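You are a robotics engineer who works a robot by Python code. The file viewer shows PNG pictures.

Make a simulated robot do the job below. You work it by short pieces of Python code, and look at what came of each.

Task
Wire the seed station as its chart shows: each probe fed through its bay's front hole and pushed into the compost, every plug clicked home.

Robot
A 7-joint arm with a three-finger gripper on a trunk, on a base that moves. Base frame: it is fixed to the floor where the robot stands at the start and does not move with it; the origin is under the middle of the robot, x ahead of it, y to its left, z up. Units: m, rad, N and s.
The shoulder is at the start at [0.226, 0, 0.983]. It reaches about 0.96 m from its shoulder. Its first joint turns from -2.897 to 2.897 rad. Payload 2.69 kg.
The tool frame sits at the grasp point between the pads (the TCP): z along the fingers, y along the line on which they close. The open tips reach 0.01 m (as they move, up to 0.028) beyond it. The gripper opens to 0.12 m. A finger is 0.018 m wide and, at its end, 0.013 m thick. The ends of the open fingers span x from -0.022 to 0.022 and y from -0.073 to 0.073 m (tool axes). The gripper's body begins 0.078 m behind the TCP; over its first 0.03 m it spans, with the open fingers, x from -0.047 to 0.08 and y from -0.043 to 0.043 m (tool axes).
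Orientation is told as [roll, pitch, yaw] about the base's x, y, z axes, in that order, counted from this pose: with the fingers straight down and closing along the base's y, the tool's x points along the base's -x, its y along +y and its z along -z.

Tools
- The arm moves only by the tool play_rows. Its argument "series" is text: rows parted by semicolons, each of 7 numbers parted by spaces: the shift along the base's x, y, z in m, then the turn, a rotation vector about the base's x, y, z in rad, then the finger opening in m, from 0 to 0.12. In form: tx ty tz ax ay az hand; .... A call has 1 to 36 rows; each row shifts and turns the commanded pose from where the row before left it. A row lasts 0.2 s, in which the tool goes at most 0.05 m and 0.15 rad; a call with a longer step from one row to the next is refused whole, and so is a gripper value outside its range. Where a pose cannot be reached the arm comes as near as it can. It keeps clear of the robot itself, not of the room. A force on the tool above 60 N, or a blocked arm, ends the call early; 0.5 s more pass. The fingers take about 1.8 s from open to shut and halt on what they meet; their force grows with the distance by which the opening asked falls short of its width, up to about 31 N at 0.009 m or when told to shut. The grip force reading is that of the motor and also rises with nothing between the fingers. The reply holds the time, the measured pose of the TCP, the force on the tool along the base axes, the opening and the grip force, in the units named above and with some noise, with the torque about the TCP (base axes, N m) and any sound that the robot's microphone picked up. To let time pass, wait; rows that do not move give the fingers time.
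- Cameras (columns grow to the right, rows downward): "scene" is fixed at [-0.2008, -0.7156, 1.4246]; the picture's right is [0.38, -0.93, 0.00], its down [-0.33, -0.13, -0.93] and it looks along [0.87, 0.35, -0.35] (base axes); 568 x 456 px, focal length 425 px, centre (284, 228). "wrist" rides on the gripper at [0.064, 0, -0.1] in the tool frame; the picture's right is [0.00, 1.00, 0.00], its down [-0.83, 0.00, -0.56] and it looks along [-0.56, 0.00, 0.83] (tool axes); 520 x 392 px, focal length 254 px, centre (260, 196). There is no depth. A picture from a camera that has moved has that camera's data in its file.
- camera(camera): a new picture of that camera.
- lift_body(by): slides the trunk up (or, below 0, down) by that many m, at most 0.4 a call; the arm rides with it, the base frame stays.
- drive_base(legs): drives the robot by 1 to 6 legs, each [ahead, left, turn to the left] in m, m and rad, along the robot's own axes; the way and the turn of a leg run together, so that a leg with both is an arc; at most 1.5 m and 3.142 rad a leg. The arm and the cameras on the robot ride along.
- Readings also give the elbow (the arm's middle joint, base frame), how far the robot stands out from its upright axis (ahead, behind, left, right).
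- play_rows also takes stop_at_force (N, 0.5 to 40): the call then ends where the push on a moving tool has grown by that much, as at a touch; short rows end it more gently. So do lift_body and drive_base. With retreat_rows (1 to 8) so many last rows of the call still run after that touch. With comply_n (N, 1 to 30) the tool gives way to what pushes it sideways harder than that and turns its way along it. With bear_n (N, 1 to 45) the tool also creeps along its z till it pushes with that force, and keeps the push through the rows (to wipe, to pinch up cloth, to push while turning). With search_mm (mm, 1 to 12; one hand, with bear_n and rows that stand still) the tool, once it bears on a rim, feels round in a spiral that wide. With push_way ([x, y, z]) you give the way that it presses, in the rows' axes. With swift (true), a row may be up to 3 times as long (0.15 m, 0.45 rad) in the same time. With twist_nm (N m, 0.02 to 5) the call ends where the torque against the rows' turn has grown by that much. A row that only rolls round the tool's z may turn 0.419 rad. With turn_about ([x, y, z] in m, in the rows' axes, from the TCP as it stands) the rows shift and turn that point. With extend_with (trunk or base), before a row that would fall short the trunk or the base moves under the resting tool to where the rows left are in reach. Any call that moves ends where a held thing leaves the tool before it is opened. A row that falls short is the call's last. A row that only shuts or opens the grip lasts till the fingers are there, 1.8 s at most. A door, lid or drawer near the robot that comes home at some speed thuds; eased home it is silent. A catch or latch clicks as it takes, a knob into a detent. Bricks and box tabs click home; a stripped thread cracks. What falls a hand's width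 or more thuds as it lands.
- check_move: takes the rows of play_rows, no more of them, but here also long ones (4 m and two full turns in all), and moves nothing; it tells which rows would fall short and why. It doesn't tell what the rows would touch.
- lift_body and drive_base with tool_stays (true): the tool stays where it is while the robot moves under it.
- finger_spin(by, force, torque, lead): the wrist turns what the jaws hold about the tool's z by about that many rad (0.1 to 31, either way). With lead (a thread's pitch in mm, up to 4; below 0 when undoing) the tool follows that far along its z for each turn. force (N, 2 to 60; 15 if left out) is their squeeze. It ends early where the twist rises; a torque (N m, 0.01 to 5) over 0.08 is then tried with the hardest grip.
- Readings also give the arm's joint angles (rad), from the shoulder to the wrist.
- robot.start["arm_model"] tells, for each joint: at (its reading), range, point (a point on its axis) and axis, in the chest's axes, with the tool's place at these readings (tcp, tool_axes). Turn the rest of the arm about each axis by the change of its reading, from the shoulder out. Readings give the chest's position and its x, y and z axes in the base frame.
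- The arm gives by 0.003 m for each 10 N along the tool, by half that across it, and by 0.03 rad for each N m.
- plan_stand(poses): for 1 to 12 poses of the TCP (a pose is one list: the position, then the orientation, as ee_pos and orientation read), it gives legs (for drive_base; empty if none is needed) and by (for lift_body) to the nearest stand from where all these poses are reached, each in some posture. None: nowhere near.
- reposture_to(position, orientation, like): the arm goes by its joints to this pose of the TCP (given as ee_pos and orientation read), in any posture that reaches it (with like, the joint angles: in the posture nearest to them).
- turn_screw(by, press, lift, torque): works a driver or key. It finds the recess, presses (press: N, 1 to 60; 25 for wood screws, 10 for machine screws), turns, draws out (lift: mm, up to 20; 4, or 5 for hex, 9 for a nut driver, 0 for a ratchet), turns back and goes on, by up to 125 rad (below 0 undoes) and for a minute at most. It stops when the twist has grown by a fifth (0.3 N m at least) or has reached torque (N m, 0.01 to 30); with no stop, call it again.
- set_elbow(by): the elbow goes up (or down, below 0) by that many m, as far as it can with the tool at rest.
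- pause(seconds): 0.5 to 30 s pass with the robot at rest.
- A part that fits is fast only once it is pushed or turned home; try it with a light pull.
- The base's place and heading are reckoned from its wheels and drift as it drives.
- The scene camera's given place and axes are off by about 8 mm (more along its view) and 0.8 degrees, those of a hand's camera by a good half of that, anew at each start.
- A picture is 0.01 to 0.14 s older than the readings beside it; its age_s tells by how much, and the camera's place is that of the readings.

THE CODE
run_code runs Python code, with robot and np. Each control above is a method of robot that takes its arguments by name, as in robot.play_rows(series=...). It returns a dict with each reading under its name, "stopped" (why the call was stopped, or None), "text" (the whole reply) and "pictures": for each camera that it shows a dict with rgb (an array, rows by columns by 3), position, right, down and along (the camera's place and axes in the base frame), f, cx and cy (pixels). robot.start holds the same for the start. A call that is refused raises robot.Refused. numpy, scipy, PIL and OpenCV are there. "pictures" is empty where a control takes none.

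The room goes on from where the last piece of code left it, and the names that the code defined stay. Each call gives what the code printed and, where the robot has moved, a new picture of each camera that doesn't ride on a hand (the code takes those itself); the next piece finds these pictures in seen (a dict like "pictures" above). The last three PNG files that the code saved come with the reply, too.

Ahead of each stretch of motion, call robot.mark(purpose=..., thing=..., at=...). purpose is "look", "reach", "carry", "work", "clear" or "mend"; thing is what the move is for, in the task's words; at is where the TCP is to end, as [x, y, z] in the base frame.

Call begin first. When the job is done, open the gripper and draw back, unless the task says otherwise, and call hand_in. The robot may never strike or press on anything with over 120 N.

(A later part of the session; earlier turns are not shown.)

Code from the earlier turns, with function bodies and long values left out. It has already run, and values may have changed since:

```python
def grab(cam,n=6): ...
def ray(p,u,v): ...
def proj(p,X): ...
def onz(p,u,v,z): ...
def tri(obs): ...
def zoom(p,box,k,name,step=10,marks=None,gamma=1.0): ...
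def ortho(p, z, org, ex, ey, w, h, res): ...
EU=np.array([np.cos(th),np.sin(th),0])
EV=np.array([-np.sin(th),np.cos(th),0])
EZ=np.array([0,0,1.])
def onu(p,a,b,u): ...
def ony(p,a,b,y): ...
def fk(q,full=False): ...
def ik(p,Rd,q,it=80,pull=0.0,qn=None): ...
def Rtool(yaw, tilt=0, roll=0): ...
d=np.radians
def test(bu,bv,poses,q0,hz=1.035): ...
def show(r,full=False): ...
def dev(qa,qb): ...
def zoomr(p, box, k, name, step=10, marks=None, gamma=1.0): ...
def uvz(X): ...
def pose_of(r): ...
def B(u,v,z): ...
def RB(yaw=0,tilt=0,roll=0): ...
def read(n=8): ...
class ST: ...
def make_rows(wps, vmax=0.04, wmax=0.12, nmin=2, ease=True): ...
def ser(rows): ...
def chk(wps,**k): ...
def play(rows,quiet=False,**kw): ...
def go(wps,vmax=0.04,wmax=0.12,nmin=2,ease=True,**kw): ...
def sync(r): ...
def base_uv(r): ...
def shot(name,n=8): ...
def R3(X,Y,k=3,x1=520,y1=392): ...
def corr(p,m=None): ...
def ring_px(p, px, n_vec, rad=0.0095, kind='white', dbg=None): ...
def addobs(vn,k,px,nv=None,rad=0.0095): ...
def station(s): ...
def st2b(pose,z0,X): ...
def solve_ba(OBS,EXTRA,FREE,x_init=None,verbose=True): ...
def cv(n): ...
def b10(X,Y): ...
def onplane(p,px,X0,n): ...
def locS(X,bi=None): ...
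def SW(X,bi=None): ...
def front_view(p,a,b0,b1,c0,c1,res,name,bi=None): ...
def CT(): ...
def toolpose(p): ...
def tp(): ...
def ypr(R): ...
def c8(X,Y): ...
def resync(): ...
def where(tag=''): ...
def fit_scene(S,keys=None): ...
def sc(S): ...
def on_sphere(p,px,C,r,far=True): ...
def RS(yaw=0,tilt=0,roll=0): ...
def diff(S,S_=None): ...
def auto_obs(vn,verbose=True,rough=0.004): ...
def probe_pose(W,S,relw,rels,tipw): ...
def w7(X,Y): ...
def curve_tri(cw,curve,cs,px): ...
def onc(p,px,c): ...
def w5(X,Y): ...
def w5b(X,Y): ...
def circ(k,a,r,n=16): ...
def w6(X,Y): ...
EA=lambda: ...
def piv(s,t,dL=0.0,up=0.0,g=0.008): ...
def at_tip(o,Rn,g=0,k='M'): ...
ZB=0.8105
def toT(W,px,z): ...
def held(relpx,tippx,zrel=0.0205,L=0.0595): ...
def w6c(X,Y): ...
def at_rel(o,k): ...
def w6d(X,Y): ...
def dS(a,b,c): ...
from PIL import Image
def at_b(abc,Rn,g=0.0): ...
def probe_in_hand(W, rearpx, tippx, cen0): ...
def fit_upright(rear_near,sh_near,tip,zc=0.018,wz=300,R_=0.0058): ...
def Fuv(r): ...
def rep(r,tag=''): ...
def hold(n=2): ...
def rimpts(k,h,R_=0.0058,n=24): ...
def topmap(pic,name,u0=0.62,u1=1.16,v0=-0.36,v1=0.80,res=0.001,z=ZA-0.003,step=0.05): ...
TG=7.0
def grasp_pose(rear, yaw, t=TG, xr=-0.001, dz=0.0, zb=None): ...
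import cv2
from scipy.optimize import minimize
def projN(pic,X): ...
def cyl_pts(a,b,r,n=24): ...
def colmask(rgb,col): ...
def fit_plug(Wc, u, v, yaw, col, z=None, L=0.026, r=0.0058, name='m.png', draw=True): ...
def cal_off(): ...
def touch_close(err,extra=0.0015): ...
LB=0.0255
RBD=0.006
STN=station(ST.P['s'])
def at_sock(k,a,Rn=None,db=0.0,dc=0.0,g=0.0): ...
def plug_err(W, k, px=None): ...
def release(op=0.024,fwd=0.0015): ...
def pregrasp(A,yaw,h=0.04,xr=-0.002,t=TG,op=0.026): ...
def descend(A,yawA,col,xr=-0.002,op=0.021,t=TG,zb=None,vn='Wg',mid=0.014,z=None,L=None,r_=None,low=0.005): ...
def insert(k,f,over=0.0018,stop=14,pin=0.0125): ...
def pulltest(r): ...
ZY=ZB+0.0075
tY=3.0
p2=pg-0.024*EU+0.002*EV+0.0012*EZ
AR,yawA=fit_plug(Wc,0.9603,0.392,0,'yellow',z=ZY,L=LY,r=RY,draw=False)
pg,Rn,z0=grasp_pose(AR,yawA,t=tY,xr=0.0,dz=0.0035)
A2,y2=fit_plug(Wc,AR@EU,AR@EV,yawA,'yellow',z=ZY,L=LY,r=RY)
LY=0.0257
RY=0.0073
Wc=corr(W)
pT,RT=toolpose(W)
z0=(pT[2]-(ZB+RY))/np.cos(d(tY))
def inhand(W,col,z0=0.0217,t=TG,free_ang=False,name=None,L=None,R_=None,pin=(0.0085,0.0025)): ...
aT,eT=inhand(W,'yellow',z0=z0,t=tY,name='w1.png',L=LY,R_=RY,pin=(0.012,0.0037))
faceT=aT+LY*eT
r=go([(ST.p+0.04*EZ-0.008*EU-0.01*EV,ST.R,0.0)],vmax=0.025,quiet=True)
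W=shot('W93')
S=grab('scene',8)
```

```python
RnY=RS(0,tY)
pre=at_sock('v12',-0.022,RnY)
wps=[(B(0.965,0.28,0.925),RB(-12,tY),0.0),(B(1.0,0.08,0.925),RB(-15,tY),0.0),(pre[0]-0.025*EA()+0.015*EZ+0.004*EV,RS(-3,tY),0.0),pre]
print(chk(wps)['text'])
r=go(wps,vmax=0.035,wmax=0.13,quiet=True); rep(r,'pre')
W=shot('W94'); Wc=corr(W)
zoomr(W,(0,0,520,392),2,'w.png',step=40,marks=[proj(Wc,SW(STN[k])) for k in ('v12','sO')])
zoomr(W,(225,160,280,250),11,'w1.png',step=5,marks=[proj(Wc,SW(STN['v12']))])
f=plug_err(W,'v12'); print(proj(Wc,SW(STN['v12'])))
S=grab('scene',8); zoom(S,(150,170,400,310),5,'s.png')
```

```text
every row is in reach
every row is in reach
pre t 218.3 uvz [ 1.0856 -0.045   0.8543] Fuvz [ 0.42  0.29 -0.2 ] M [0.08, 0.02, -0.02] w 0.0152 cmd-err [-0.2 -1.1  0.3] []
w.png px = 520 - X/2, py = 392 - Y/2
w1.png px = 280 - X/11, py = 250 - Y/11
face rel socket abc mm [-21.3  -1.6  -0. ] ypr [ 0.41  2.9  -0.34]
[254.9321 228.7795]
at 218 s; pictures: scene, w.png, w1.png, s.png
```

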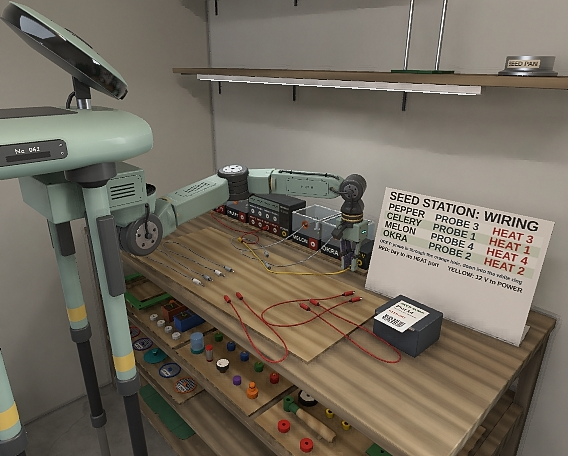

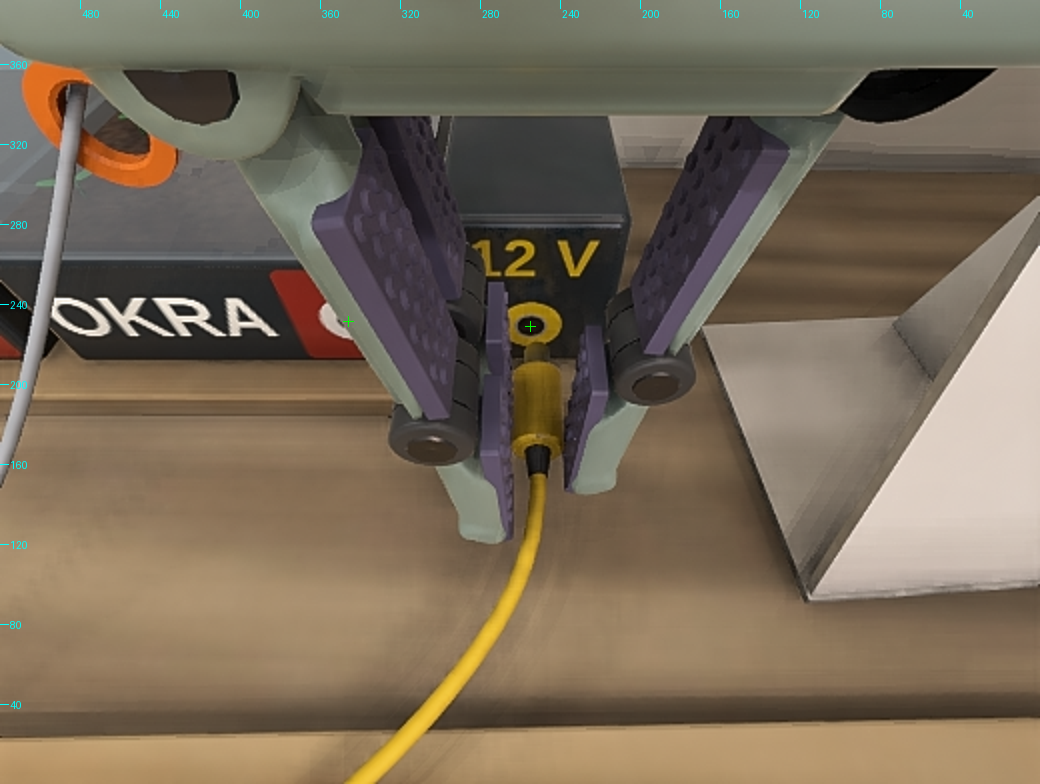

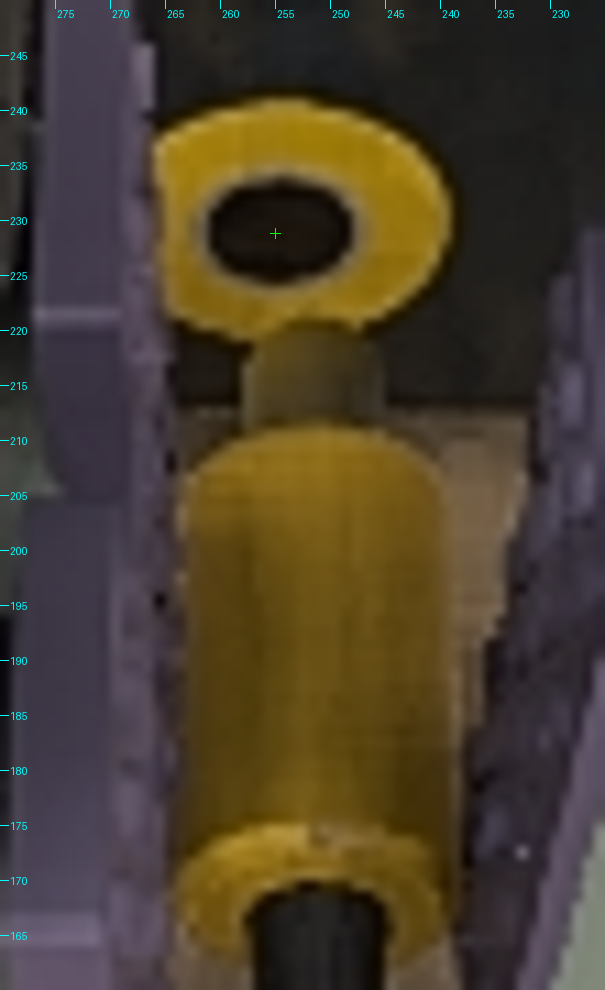

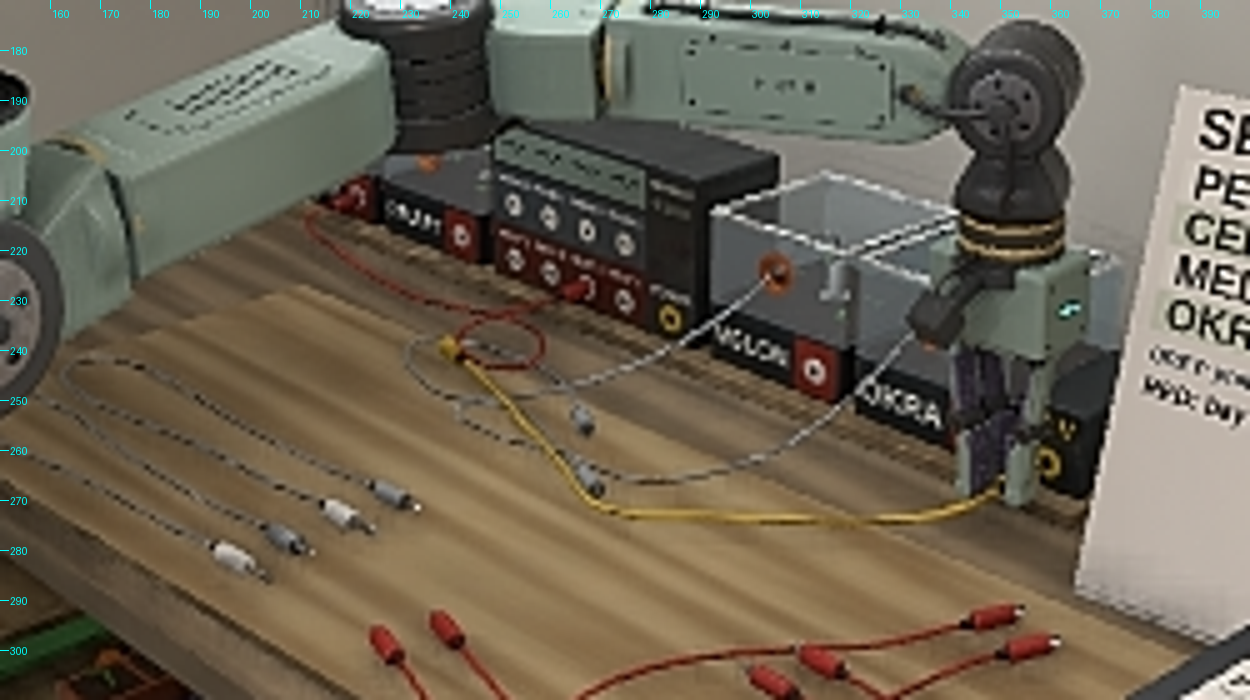

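```python
f=plug_err(W,'v12',(254.6,229.6))
r=insert('v12',f,pin=0.016,over=0.001)
W=shot('W95'); Wc=corr(W)
zoomr(W,(225,160,280,235),12,'w1.png',step=5,marks=[proj(Wc,SW(STN['v12']))])
f=plug_err(W,'v12')
if 'snap' in r['text']: r=pulltest(r)
```

```text
face rel socket abc mm [-21.3  -1.4  -0.8] ypr [ 0.41  2.9  -0.34]
push t 220.7 uvz [ 1.1044 -0.0421  0.8559] Fuvz [-8.46  1.51 -0.2 ] M [0.1, 0.22, 0.03] w 0.0152 cmd-err [-3.8  0.3  1.1] []
w1.png px = 280 - X/12, py = 235 - Y/12
face rel socket abc mm [-2.2 -0.3  0.8] ypr [ 0.37  2.24 -0.14]
at 221 s; pictures: scene, w1.png
```

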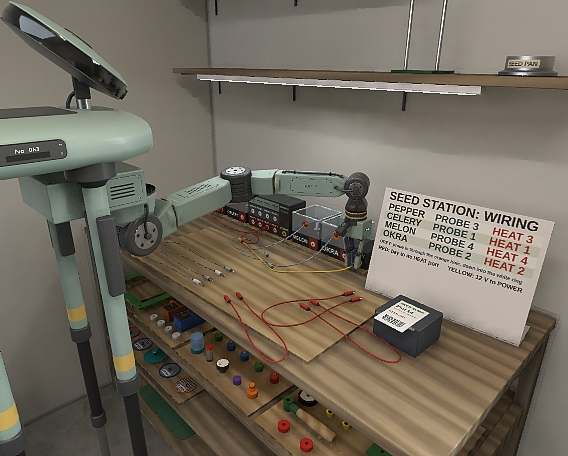

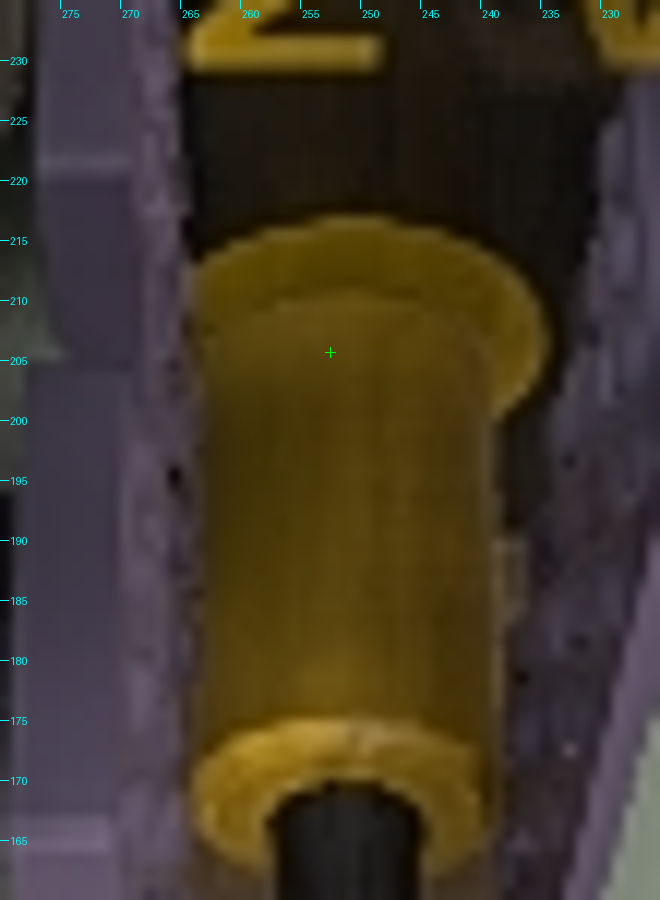

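```python
def more(dist=0.0025,stop=14):
    r=go([(ST.p+dS(dist,0,0),ST.R,0.0)],vmax=0.002,stop_at_force=stop,quiet=True); rep(r,'more'); return r
r=more()
W=shot('W96'); Wc=corr(W)
zoomr(W,(225,160,280,235),12,'w1.png',step=5,marks=[proj(Wc,SW(STN['v12']))])
f=plug_err(W,'v12')
if 'snap' in r['text']: r=pulltest(r)
S=grab('scene',12); Sc=sc(S)
topmap(Sc,'m.png',u0=0.66,u1=1.16,v0=-0.2,v1=0.6,res=0.0006)
```

```text
more t 221.7 uvz [ 1.1068 -0.043   0.856 ] Fuvz [-10.26   1.4    1.1 ] M [0.1, 0.17, 0.04] w 0.0152 cmd-err [-3.8 -0.5  1.2] ['heard: snap']
w1.png px = 280 - X/12, py = 235 - Y/12
face rel socket abc mm [-1.  -0.1  0.8] ypr [ 0.42  2.31 -0.13]
pull t 222.9 uvz [ 1.1071 -0.0425  0.8542] Fuvz [ 4.26 -0.04 -0.81] M [-0.04, -0.04, -0.01] w 0.0152 cmd-err [ 2.6 -0.1 -0.6] []
moved out mm -0.3
m.png u = 1.160 - Y*0.0006, v = 0.600 - X*0.0006
at 223 s; pictures: scene, w1.png, m.png
```

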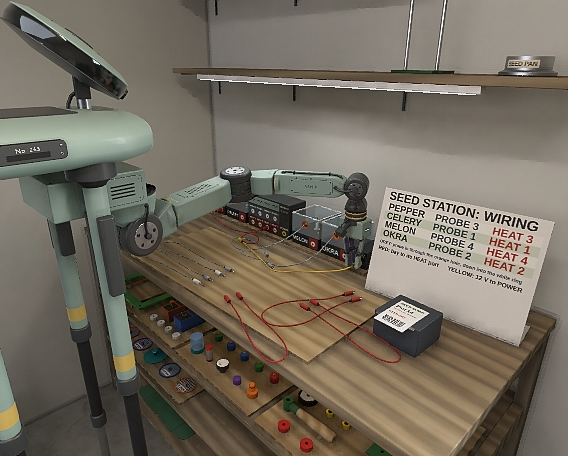

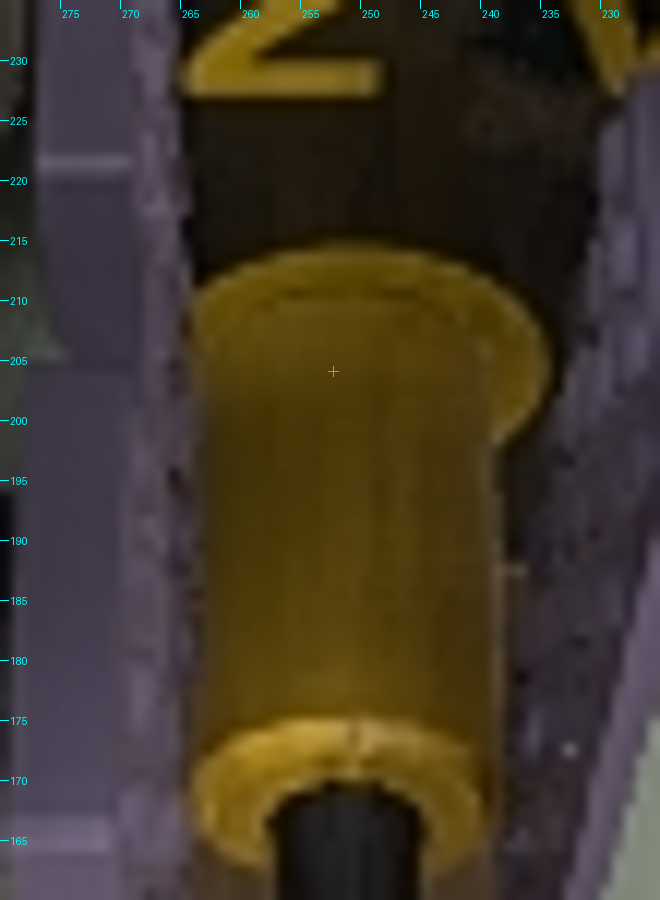

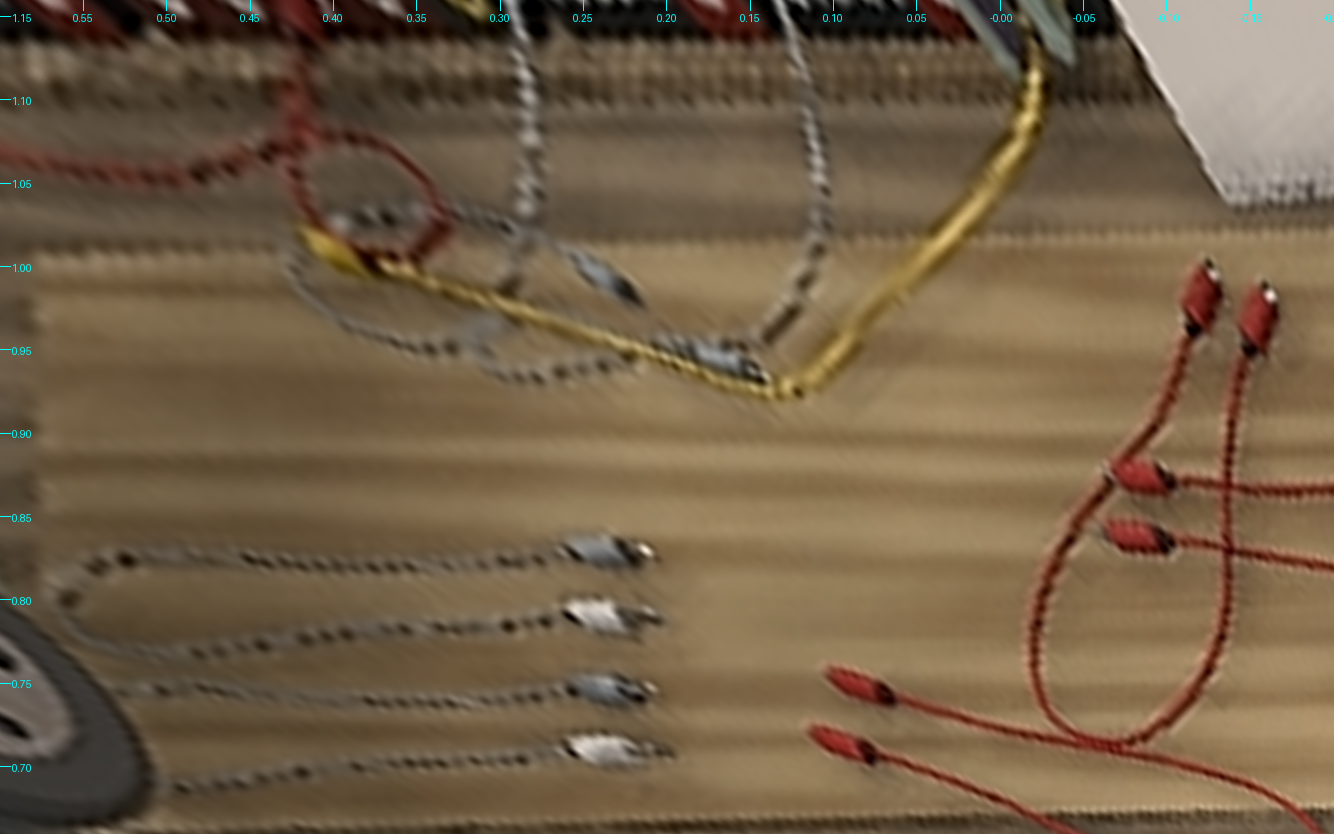

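```python
release(op=0.028,fwd=0.002)
A=B(1.000,0.381,ZY); yawA=68
pg,pre=pregrasp(A,yawA,h=0.05,op=0.03)
robot.mark(purpose='reach',thing='other yellow plug, for POWER',at=[float(x) for x in pg])
wps=[(ST.p+0.03*EZ-0.010*EA(),ST.R,0.03),(B(1.02,0.06,0.935),RB(18,5),0.03),(B(0.99,0.27,0.925),RB(52,TG),0.03),pre]
r=go(wps,vmax=0.04,wmax=0.14,quiet=True); rep(r,'pre')
W=shot('W97'); Wc=corr(W)
zoomr(W,(0,0,520,392),2,'w.png',step=40)
topmap(Wc,'m2.png',u0=0.94,u1=1.06,v0=0.31,v1=0.45,res=0.00015,z=ZY,step=0.01)
S=grab('scene',8); zoom(S,(220,215,300,275),12,'s.png')
```

```text
open t 224.7 uvz [ 1.1069 -0.0429  0.8557] Fuvz [-0.54 -0.01 -1.1 ] M [0.01, 0.01, 0.02] w 0.0281 cmd-err [ 0.3 -0.5  0.9] []
pre t 228.2 uvz [0.9965 0.3709 0.889 ] Fuvz [-0.08 -0.58  0.4 ] M [0.04, -0.03, 0.0] w 0.0301 cmd-err [ 0.4 -0.5  1. ] []
w.png px = 520 - X/2, py = 392 - Y/2
m2.png u = 1.060 - Y*0.00015, v = 0.450 - X*0.00015
at 228 s; pictures: scene, w.png, m2.png, s.png
```

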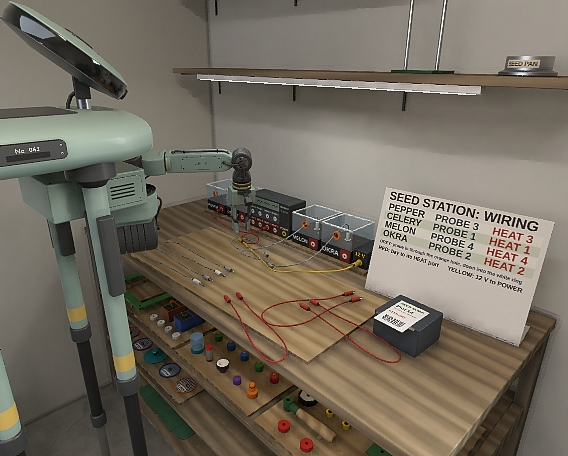

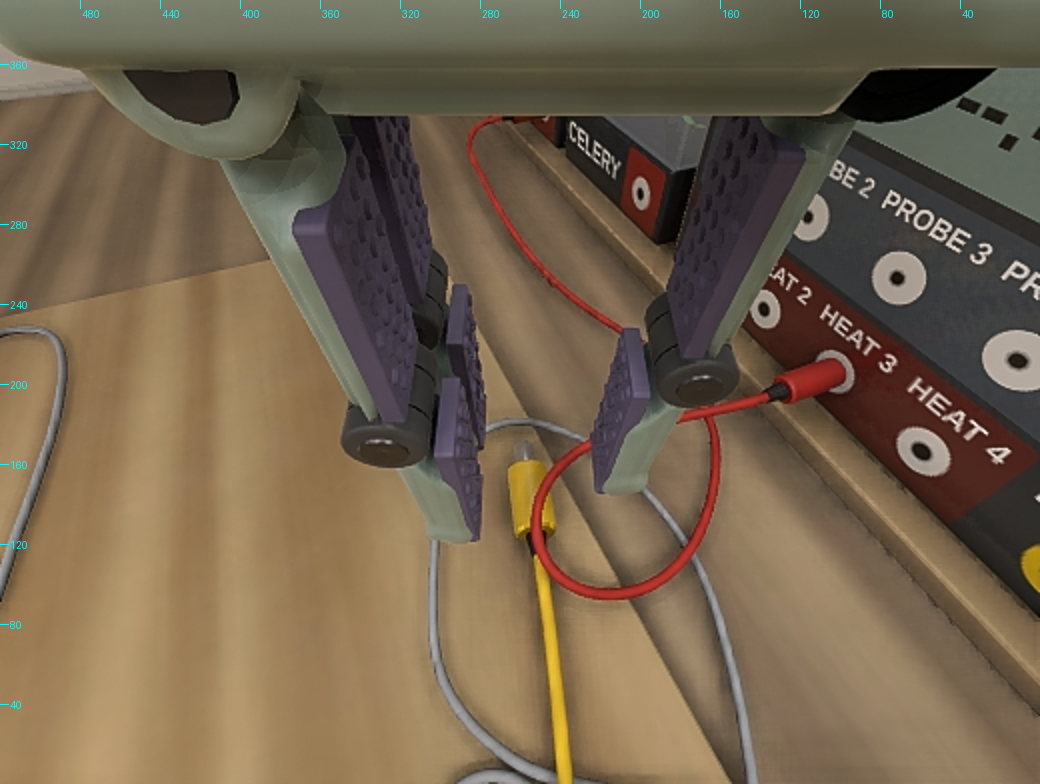

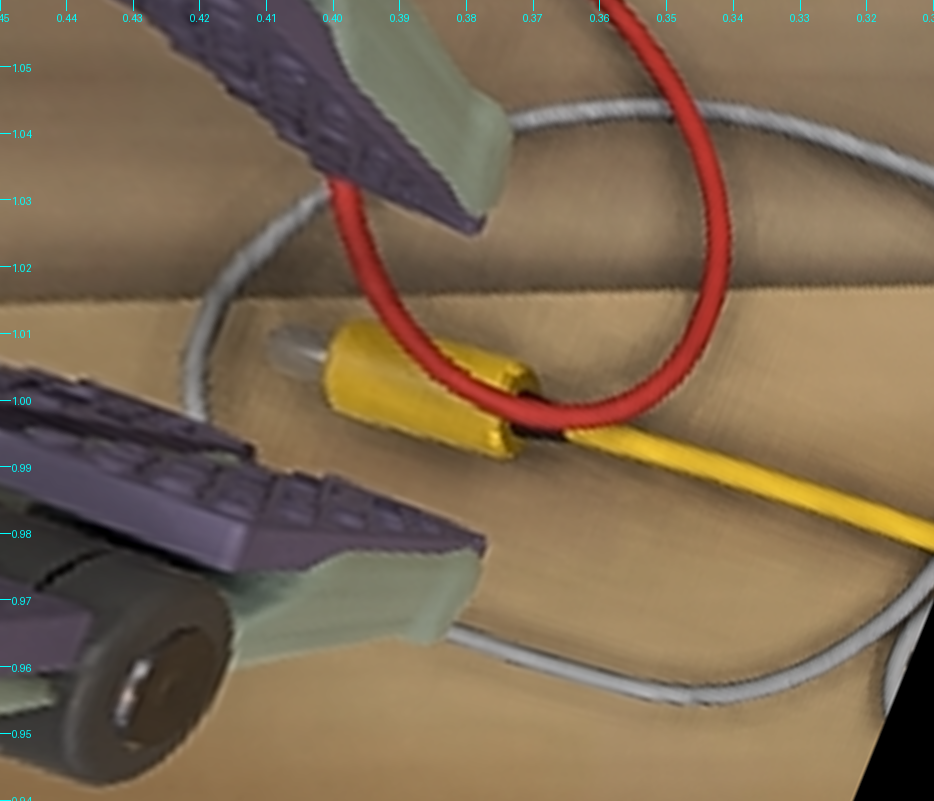

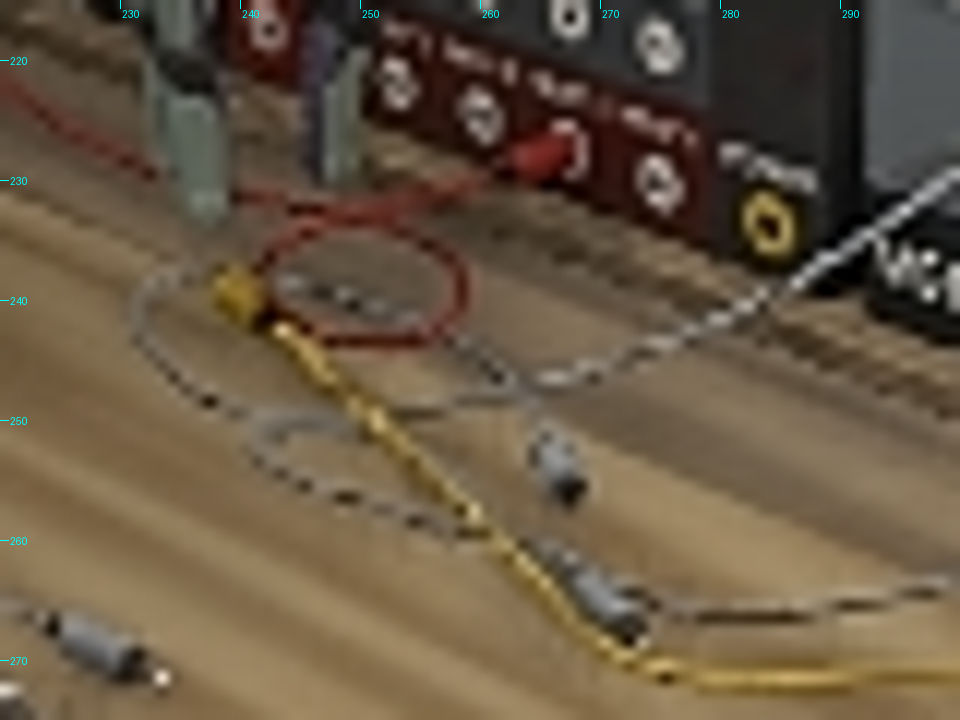

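```python
A,yawA=fit_plug(Wc,0.9985,0.3735,75,'yellow',z=ZY,L=LY,r=RY)
print(yawA)
A=B(0.9986,0.3738,ZY); yawA=75.5
e=np.cos(d(yawA))*EU+np.sin(d(yawA))*EV
pg,Rn,z0=grasp_pose(A,yawA,xr=-0.002,dz=0.0015); print(uvz(pg),z0)
p1=pg-0.039*e
wps=[(p1+0.022*EZ,Rn,0.024),(p1+0.0035*EZ,Rn,0.023)]
r=go(wps,vmax=0.02,quiet=True); rep(r,'down')
W=shot('W98'); zoomr(W,(170,100,330,280),5,'w1.png',step=10)
```

```text
rear u 0.9981 v 0.3721 yaw 74.5 fill 0.34
74.46325036263366
[0.9974 0.3693 0.8395] 0.02165620138711086
down t 229.8 uvz [0.9883 0.3303 0.8444] Fuvz [-0.86  1.26 -0.2 ] M [0.03, 0.0, -0.03] w 0.0238 cmd-err [ 0.6 -1.2  1.4] []
w1.png px = 330 - X/5, py = 280 - Y/5
at 230 s; pictures: scene, m.png, w1.png
```

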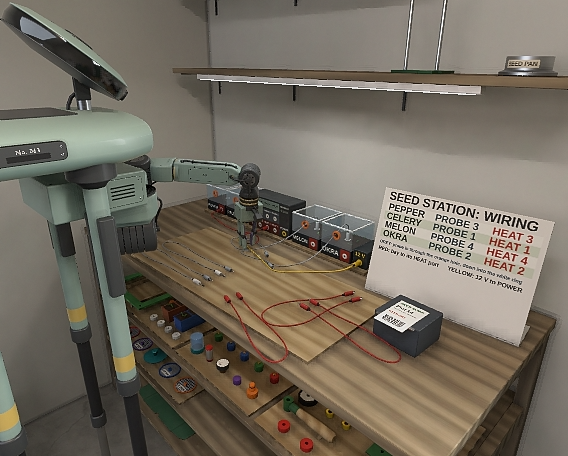

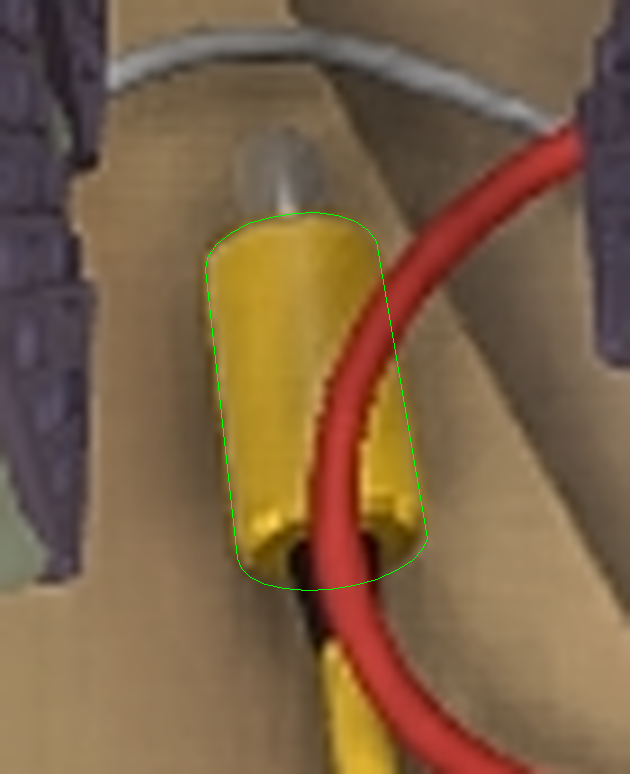

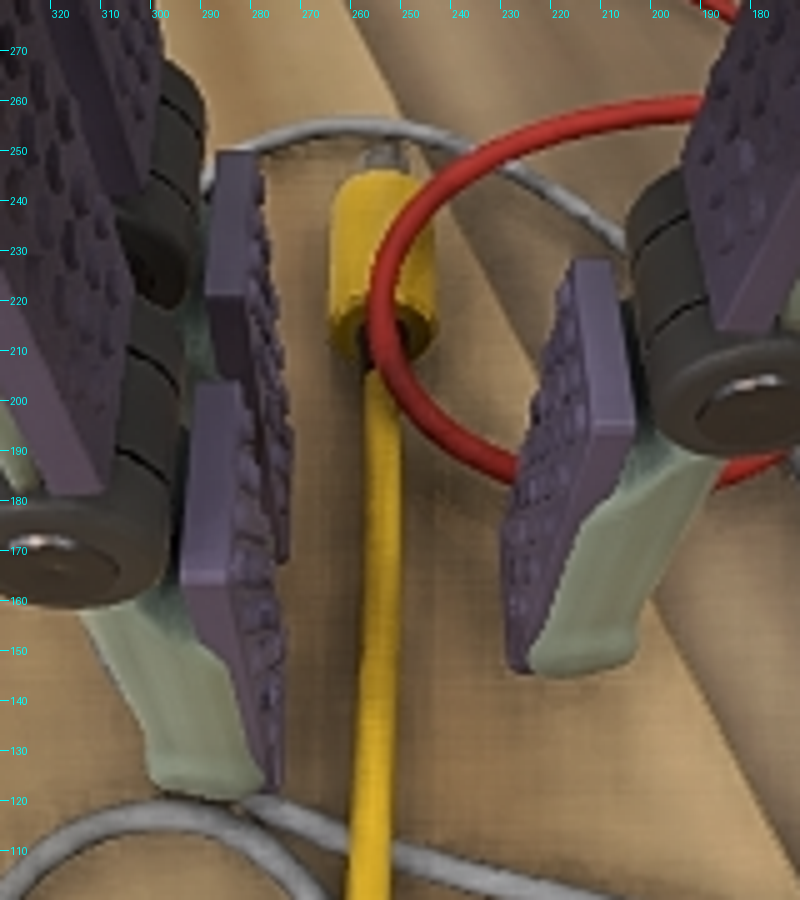

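```python
Wc=corr(W); A,y2=fit_plug(Wc,0.9984,0.373,75,'yellow',z=ZY,L=LY,r=RY,draw=False)
A=B(0.9982,0.3732,ZY)
pg,Rn,z0=grasp_pose(A,yawA,xr=-0.002,dz=0.0005)
r=go([(ST.p-0.0038*EZ+0.002*e,Rn,0.023),(pg,Rn,0.023)],vmax=0.008,stop_at_force=5,quiet=True); rep(r,'fwd')
W=shot('W99'); zoomr(W,(170,110,330,290),5,'w1.png',step=10)
S=grab('scene',8); zoom(S,(220,215,300,275),12,'s.png')
```

```text
rear u 0.9989 v 0.3717 yaw 74.0 fill 0.24
fwd t 231.0 uvz [0.9878 0.3326 0.8429] Fuvz [-1.17  0.7   4.6 ] M [0.01, 0.1, -0.04] w 0.0238 cmd-err [0. 0. 0.] ['stopped in row 3: the force on the tool chang']
w1.png px = 330 - X/5, py = 290 - Y/5
at 231 s; pictures: scene, w1.png, s.png
```

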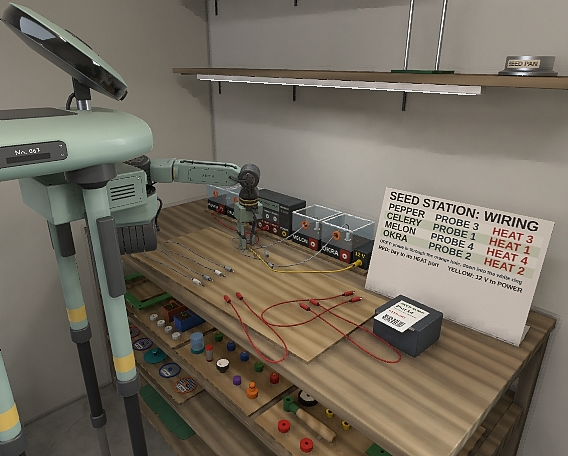

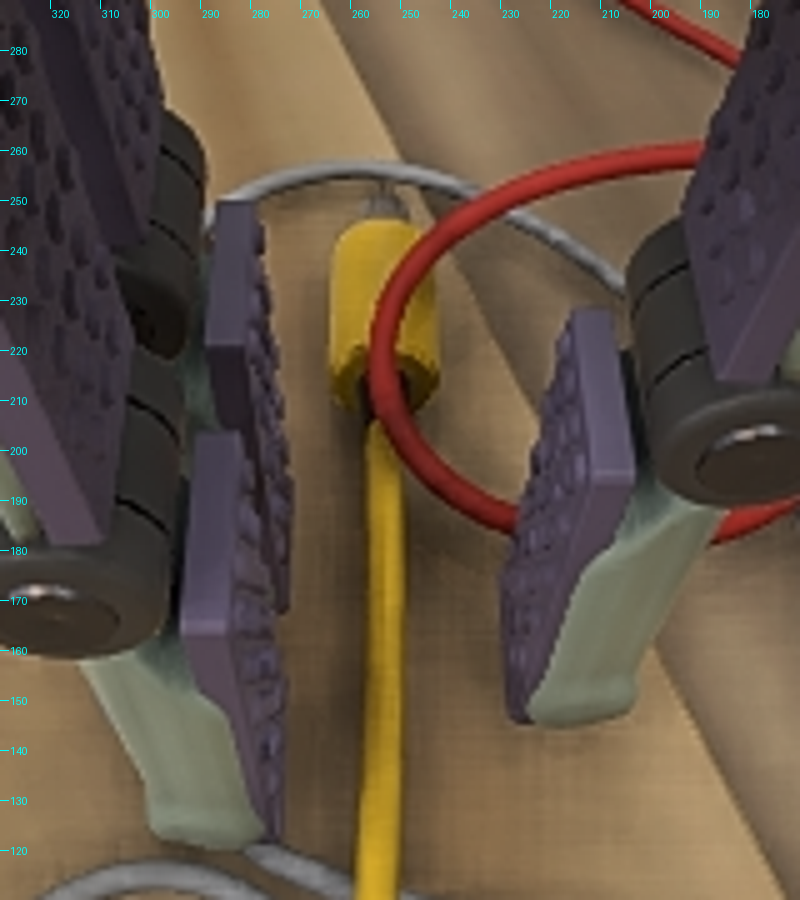

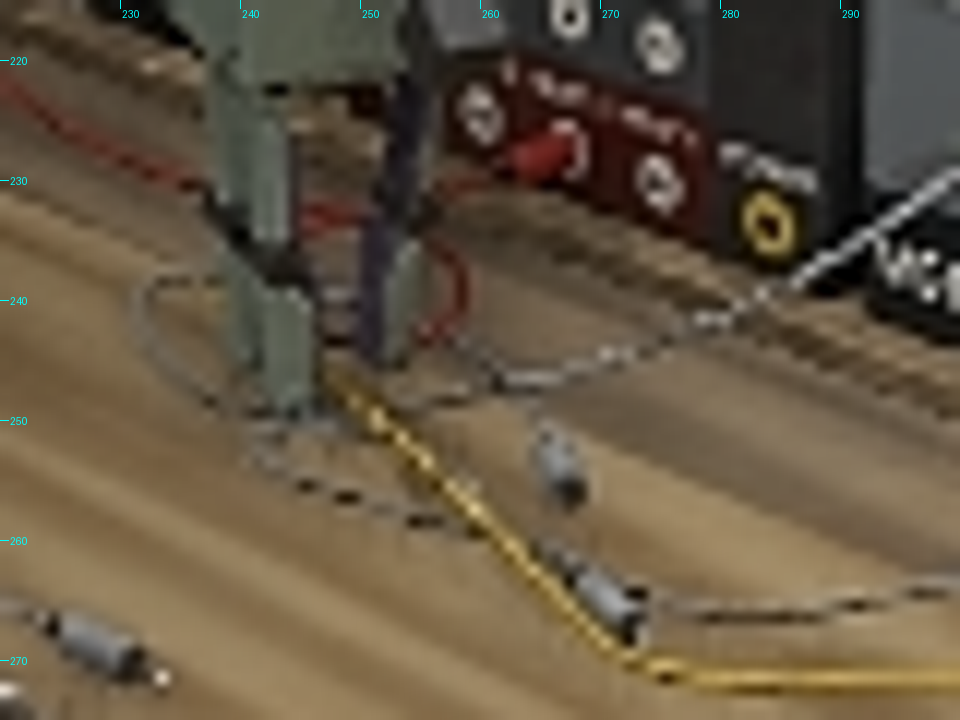

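```python
r=go([(ST.p+0.002*EZ+0.001*e,Rn,0.023),(pg-0.026*e+0.004*EZ,Rn,0.023),(pg-0.016*e+0.0015*EZ,Rn,0.023),(pg+0.001*EZ,Rn,0.023)],vmax=0.008,stop_at_force=7,quiet=True); rep(r,'fwd')
W=shot('W100'); zoomr(W,(170,110,330,290),5,'w1.png',step=10)
S=grab('scene',8); zoom(S,(220,215,300,275),12,'s.png')
```

```text
fwd t 232.6 uvz [0.9901 0.3453 0.8416] Fuvz [0.24 1.73 5.4 ] M [0.0, 0.09, -0.03] w 0.0238 cmd-err [0. 0. 0.] ['stopped in row 4: the force on the tool chang']
w1.png px = 330 - X/5, py = 290 - Y/5
at 233 s; pictures: scene, w1.png, s.png
```

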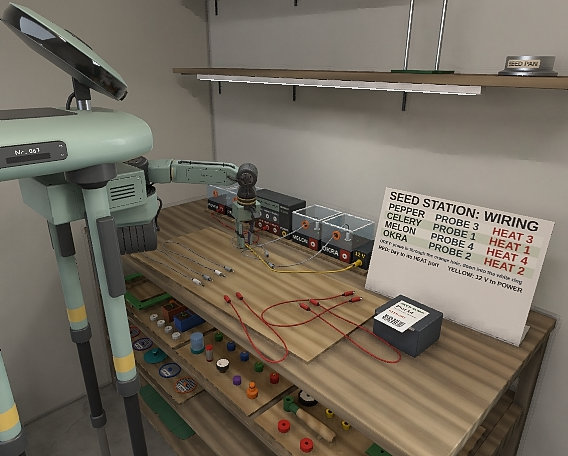

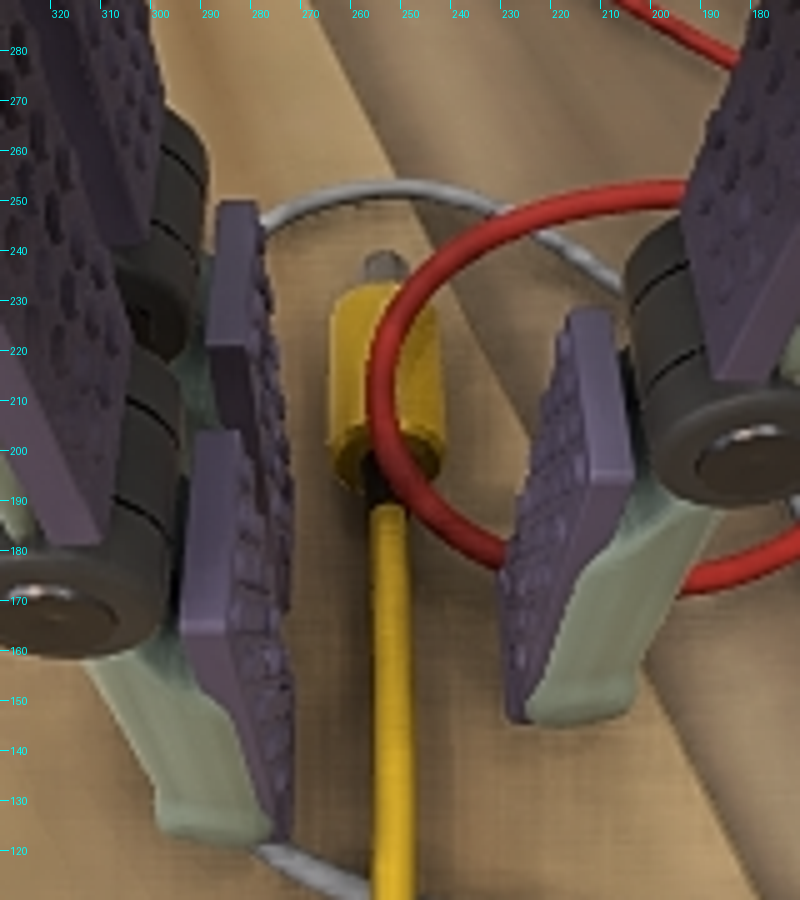

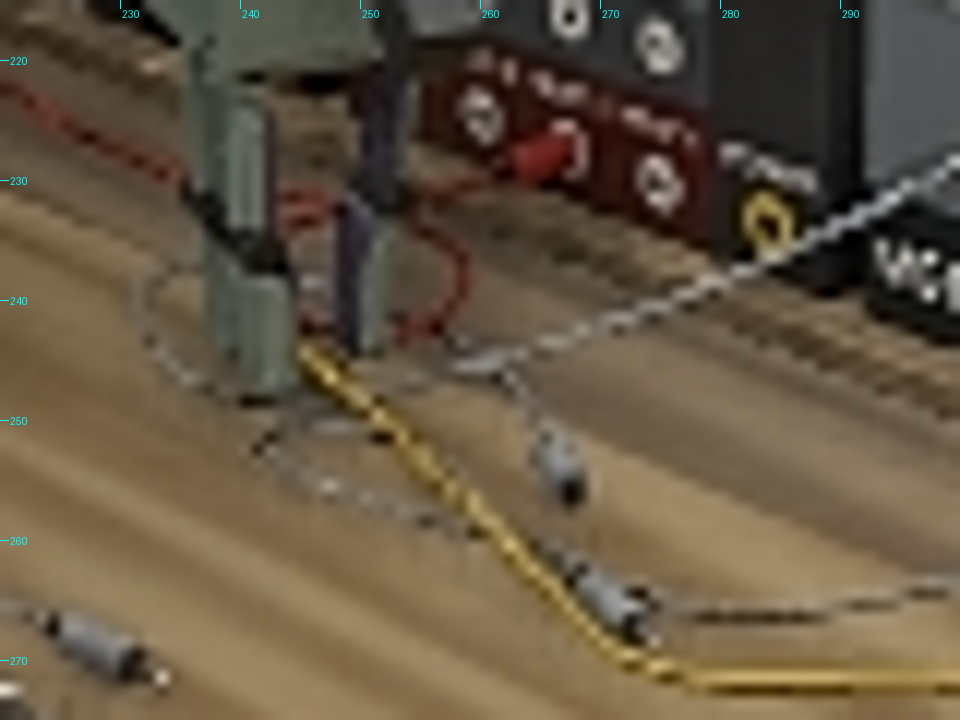

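```python
r=go([(ST.p+0.005*EZ-0.001*e,Rn,0.023)],vmax=0.004,quiet=True); rep(r,'up')
W=shot('W101'); zoomr(W,(170,90,330,270),5,'w1.png',step=10)
S=grab('scene',8); zoom(S,(220,205,330,275),10,'s.png')
```

```text
up t 233.4 uvz [0.9912 0.3431 0.8435] Fuvz [ 0.5  -0.66 -0.3 ] M [-0.02, -0.02, 0.02] w 0.0238 cmd-err [ 1.4 -1.3 -3.1] []
w1.png px = 330 - X/5, py = 270 - Y/5
at 233 s; pictures: scene, w1.png, s.png
```

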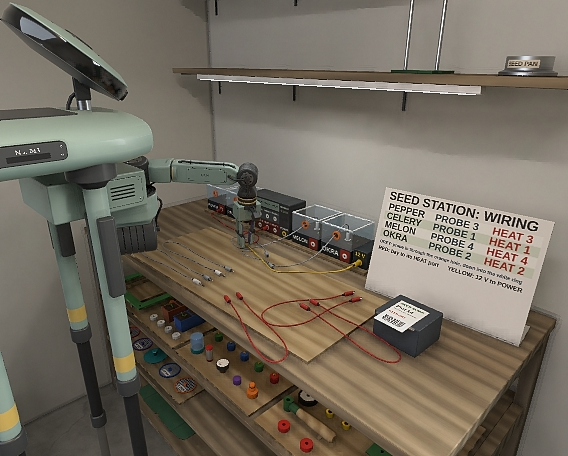

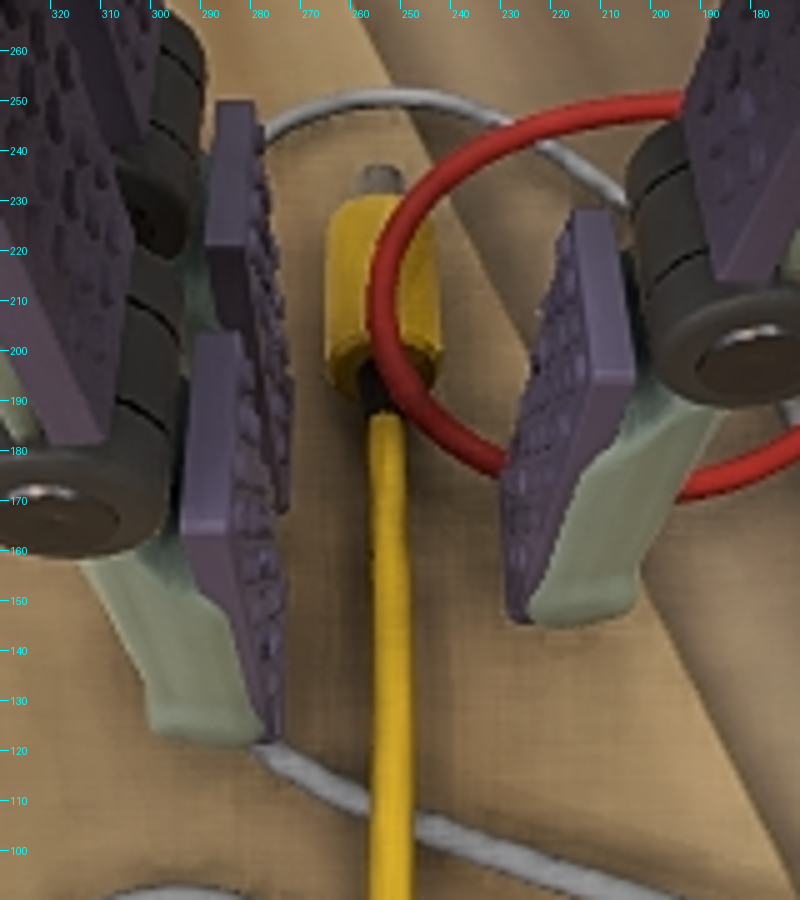

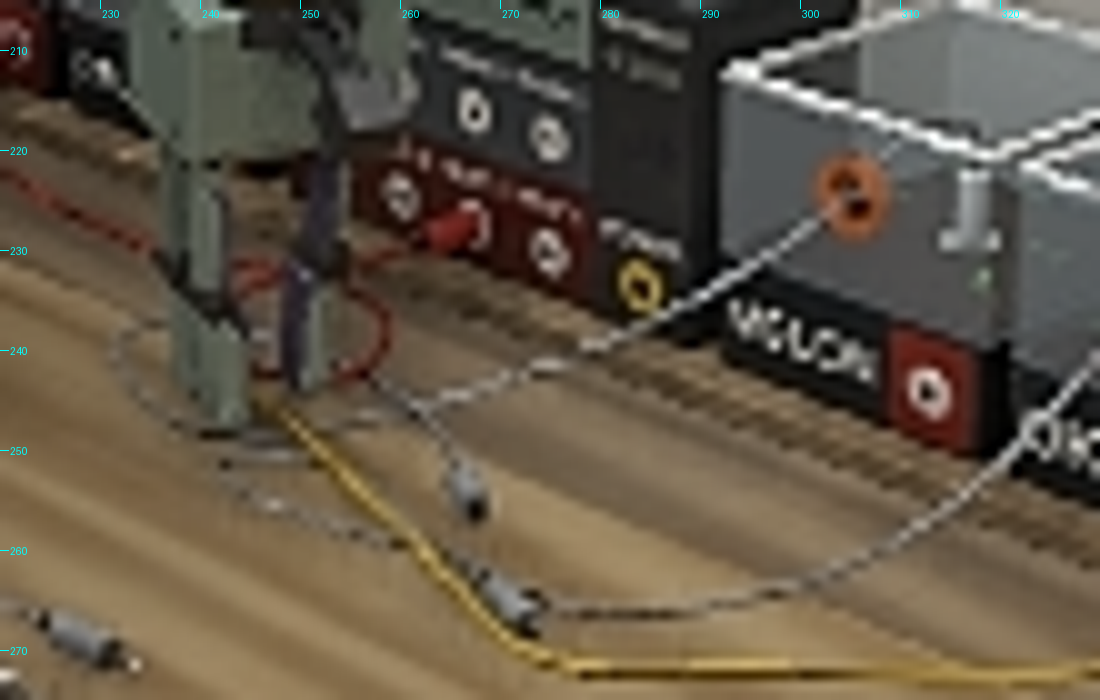

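```python
pT,RT=tp()
Wc=corr(W); A_,y2=fit_plug(Wc,0.9984,0.373,75,'yellow',z=ZY,L=LY,r=RY,draw=False)
p1=pg-0.009*e; p1[2]=ST.p[2]-0.001
r=go([(p1,Rn,0.023),(pg+0.0025*EZ,Rn,0.023)],vmax=0.008,stop_at_force=5,quiet=True); rep(r,'fwd')
W=shot('W102'); zoomr(W,(170,90,330,270),5,'w1.png',step=10)
S=grab('scene',8); zoom(S,(220,205,330,275),10,'s.png')
where()
```

```text
rear u 0.9971 v 0.3725 yaw 75.4 fill 0.15
fwd t 235.0 uvz [0.9966 0.3674 0.8412] Fuvz [-0.35 -1.23  3.1 ] M [-0.06, -0.07, -0.04] w 0.0238 cmd-err [-0.5 -1.4  0.2] []
w1.png px = 330 - X/5, py = 270 - Y/5
 true uvz [0.9968 0.3664 0.839 ] ypr [75.77  7.12 -0.59] vs cmd mm [-0.3 -2.4 -2. ]
at 235 s; pictures: scene, w1.png, s.png
```

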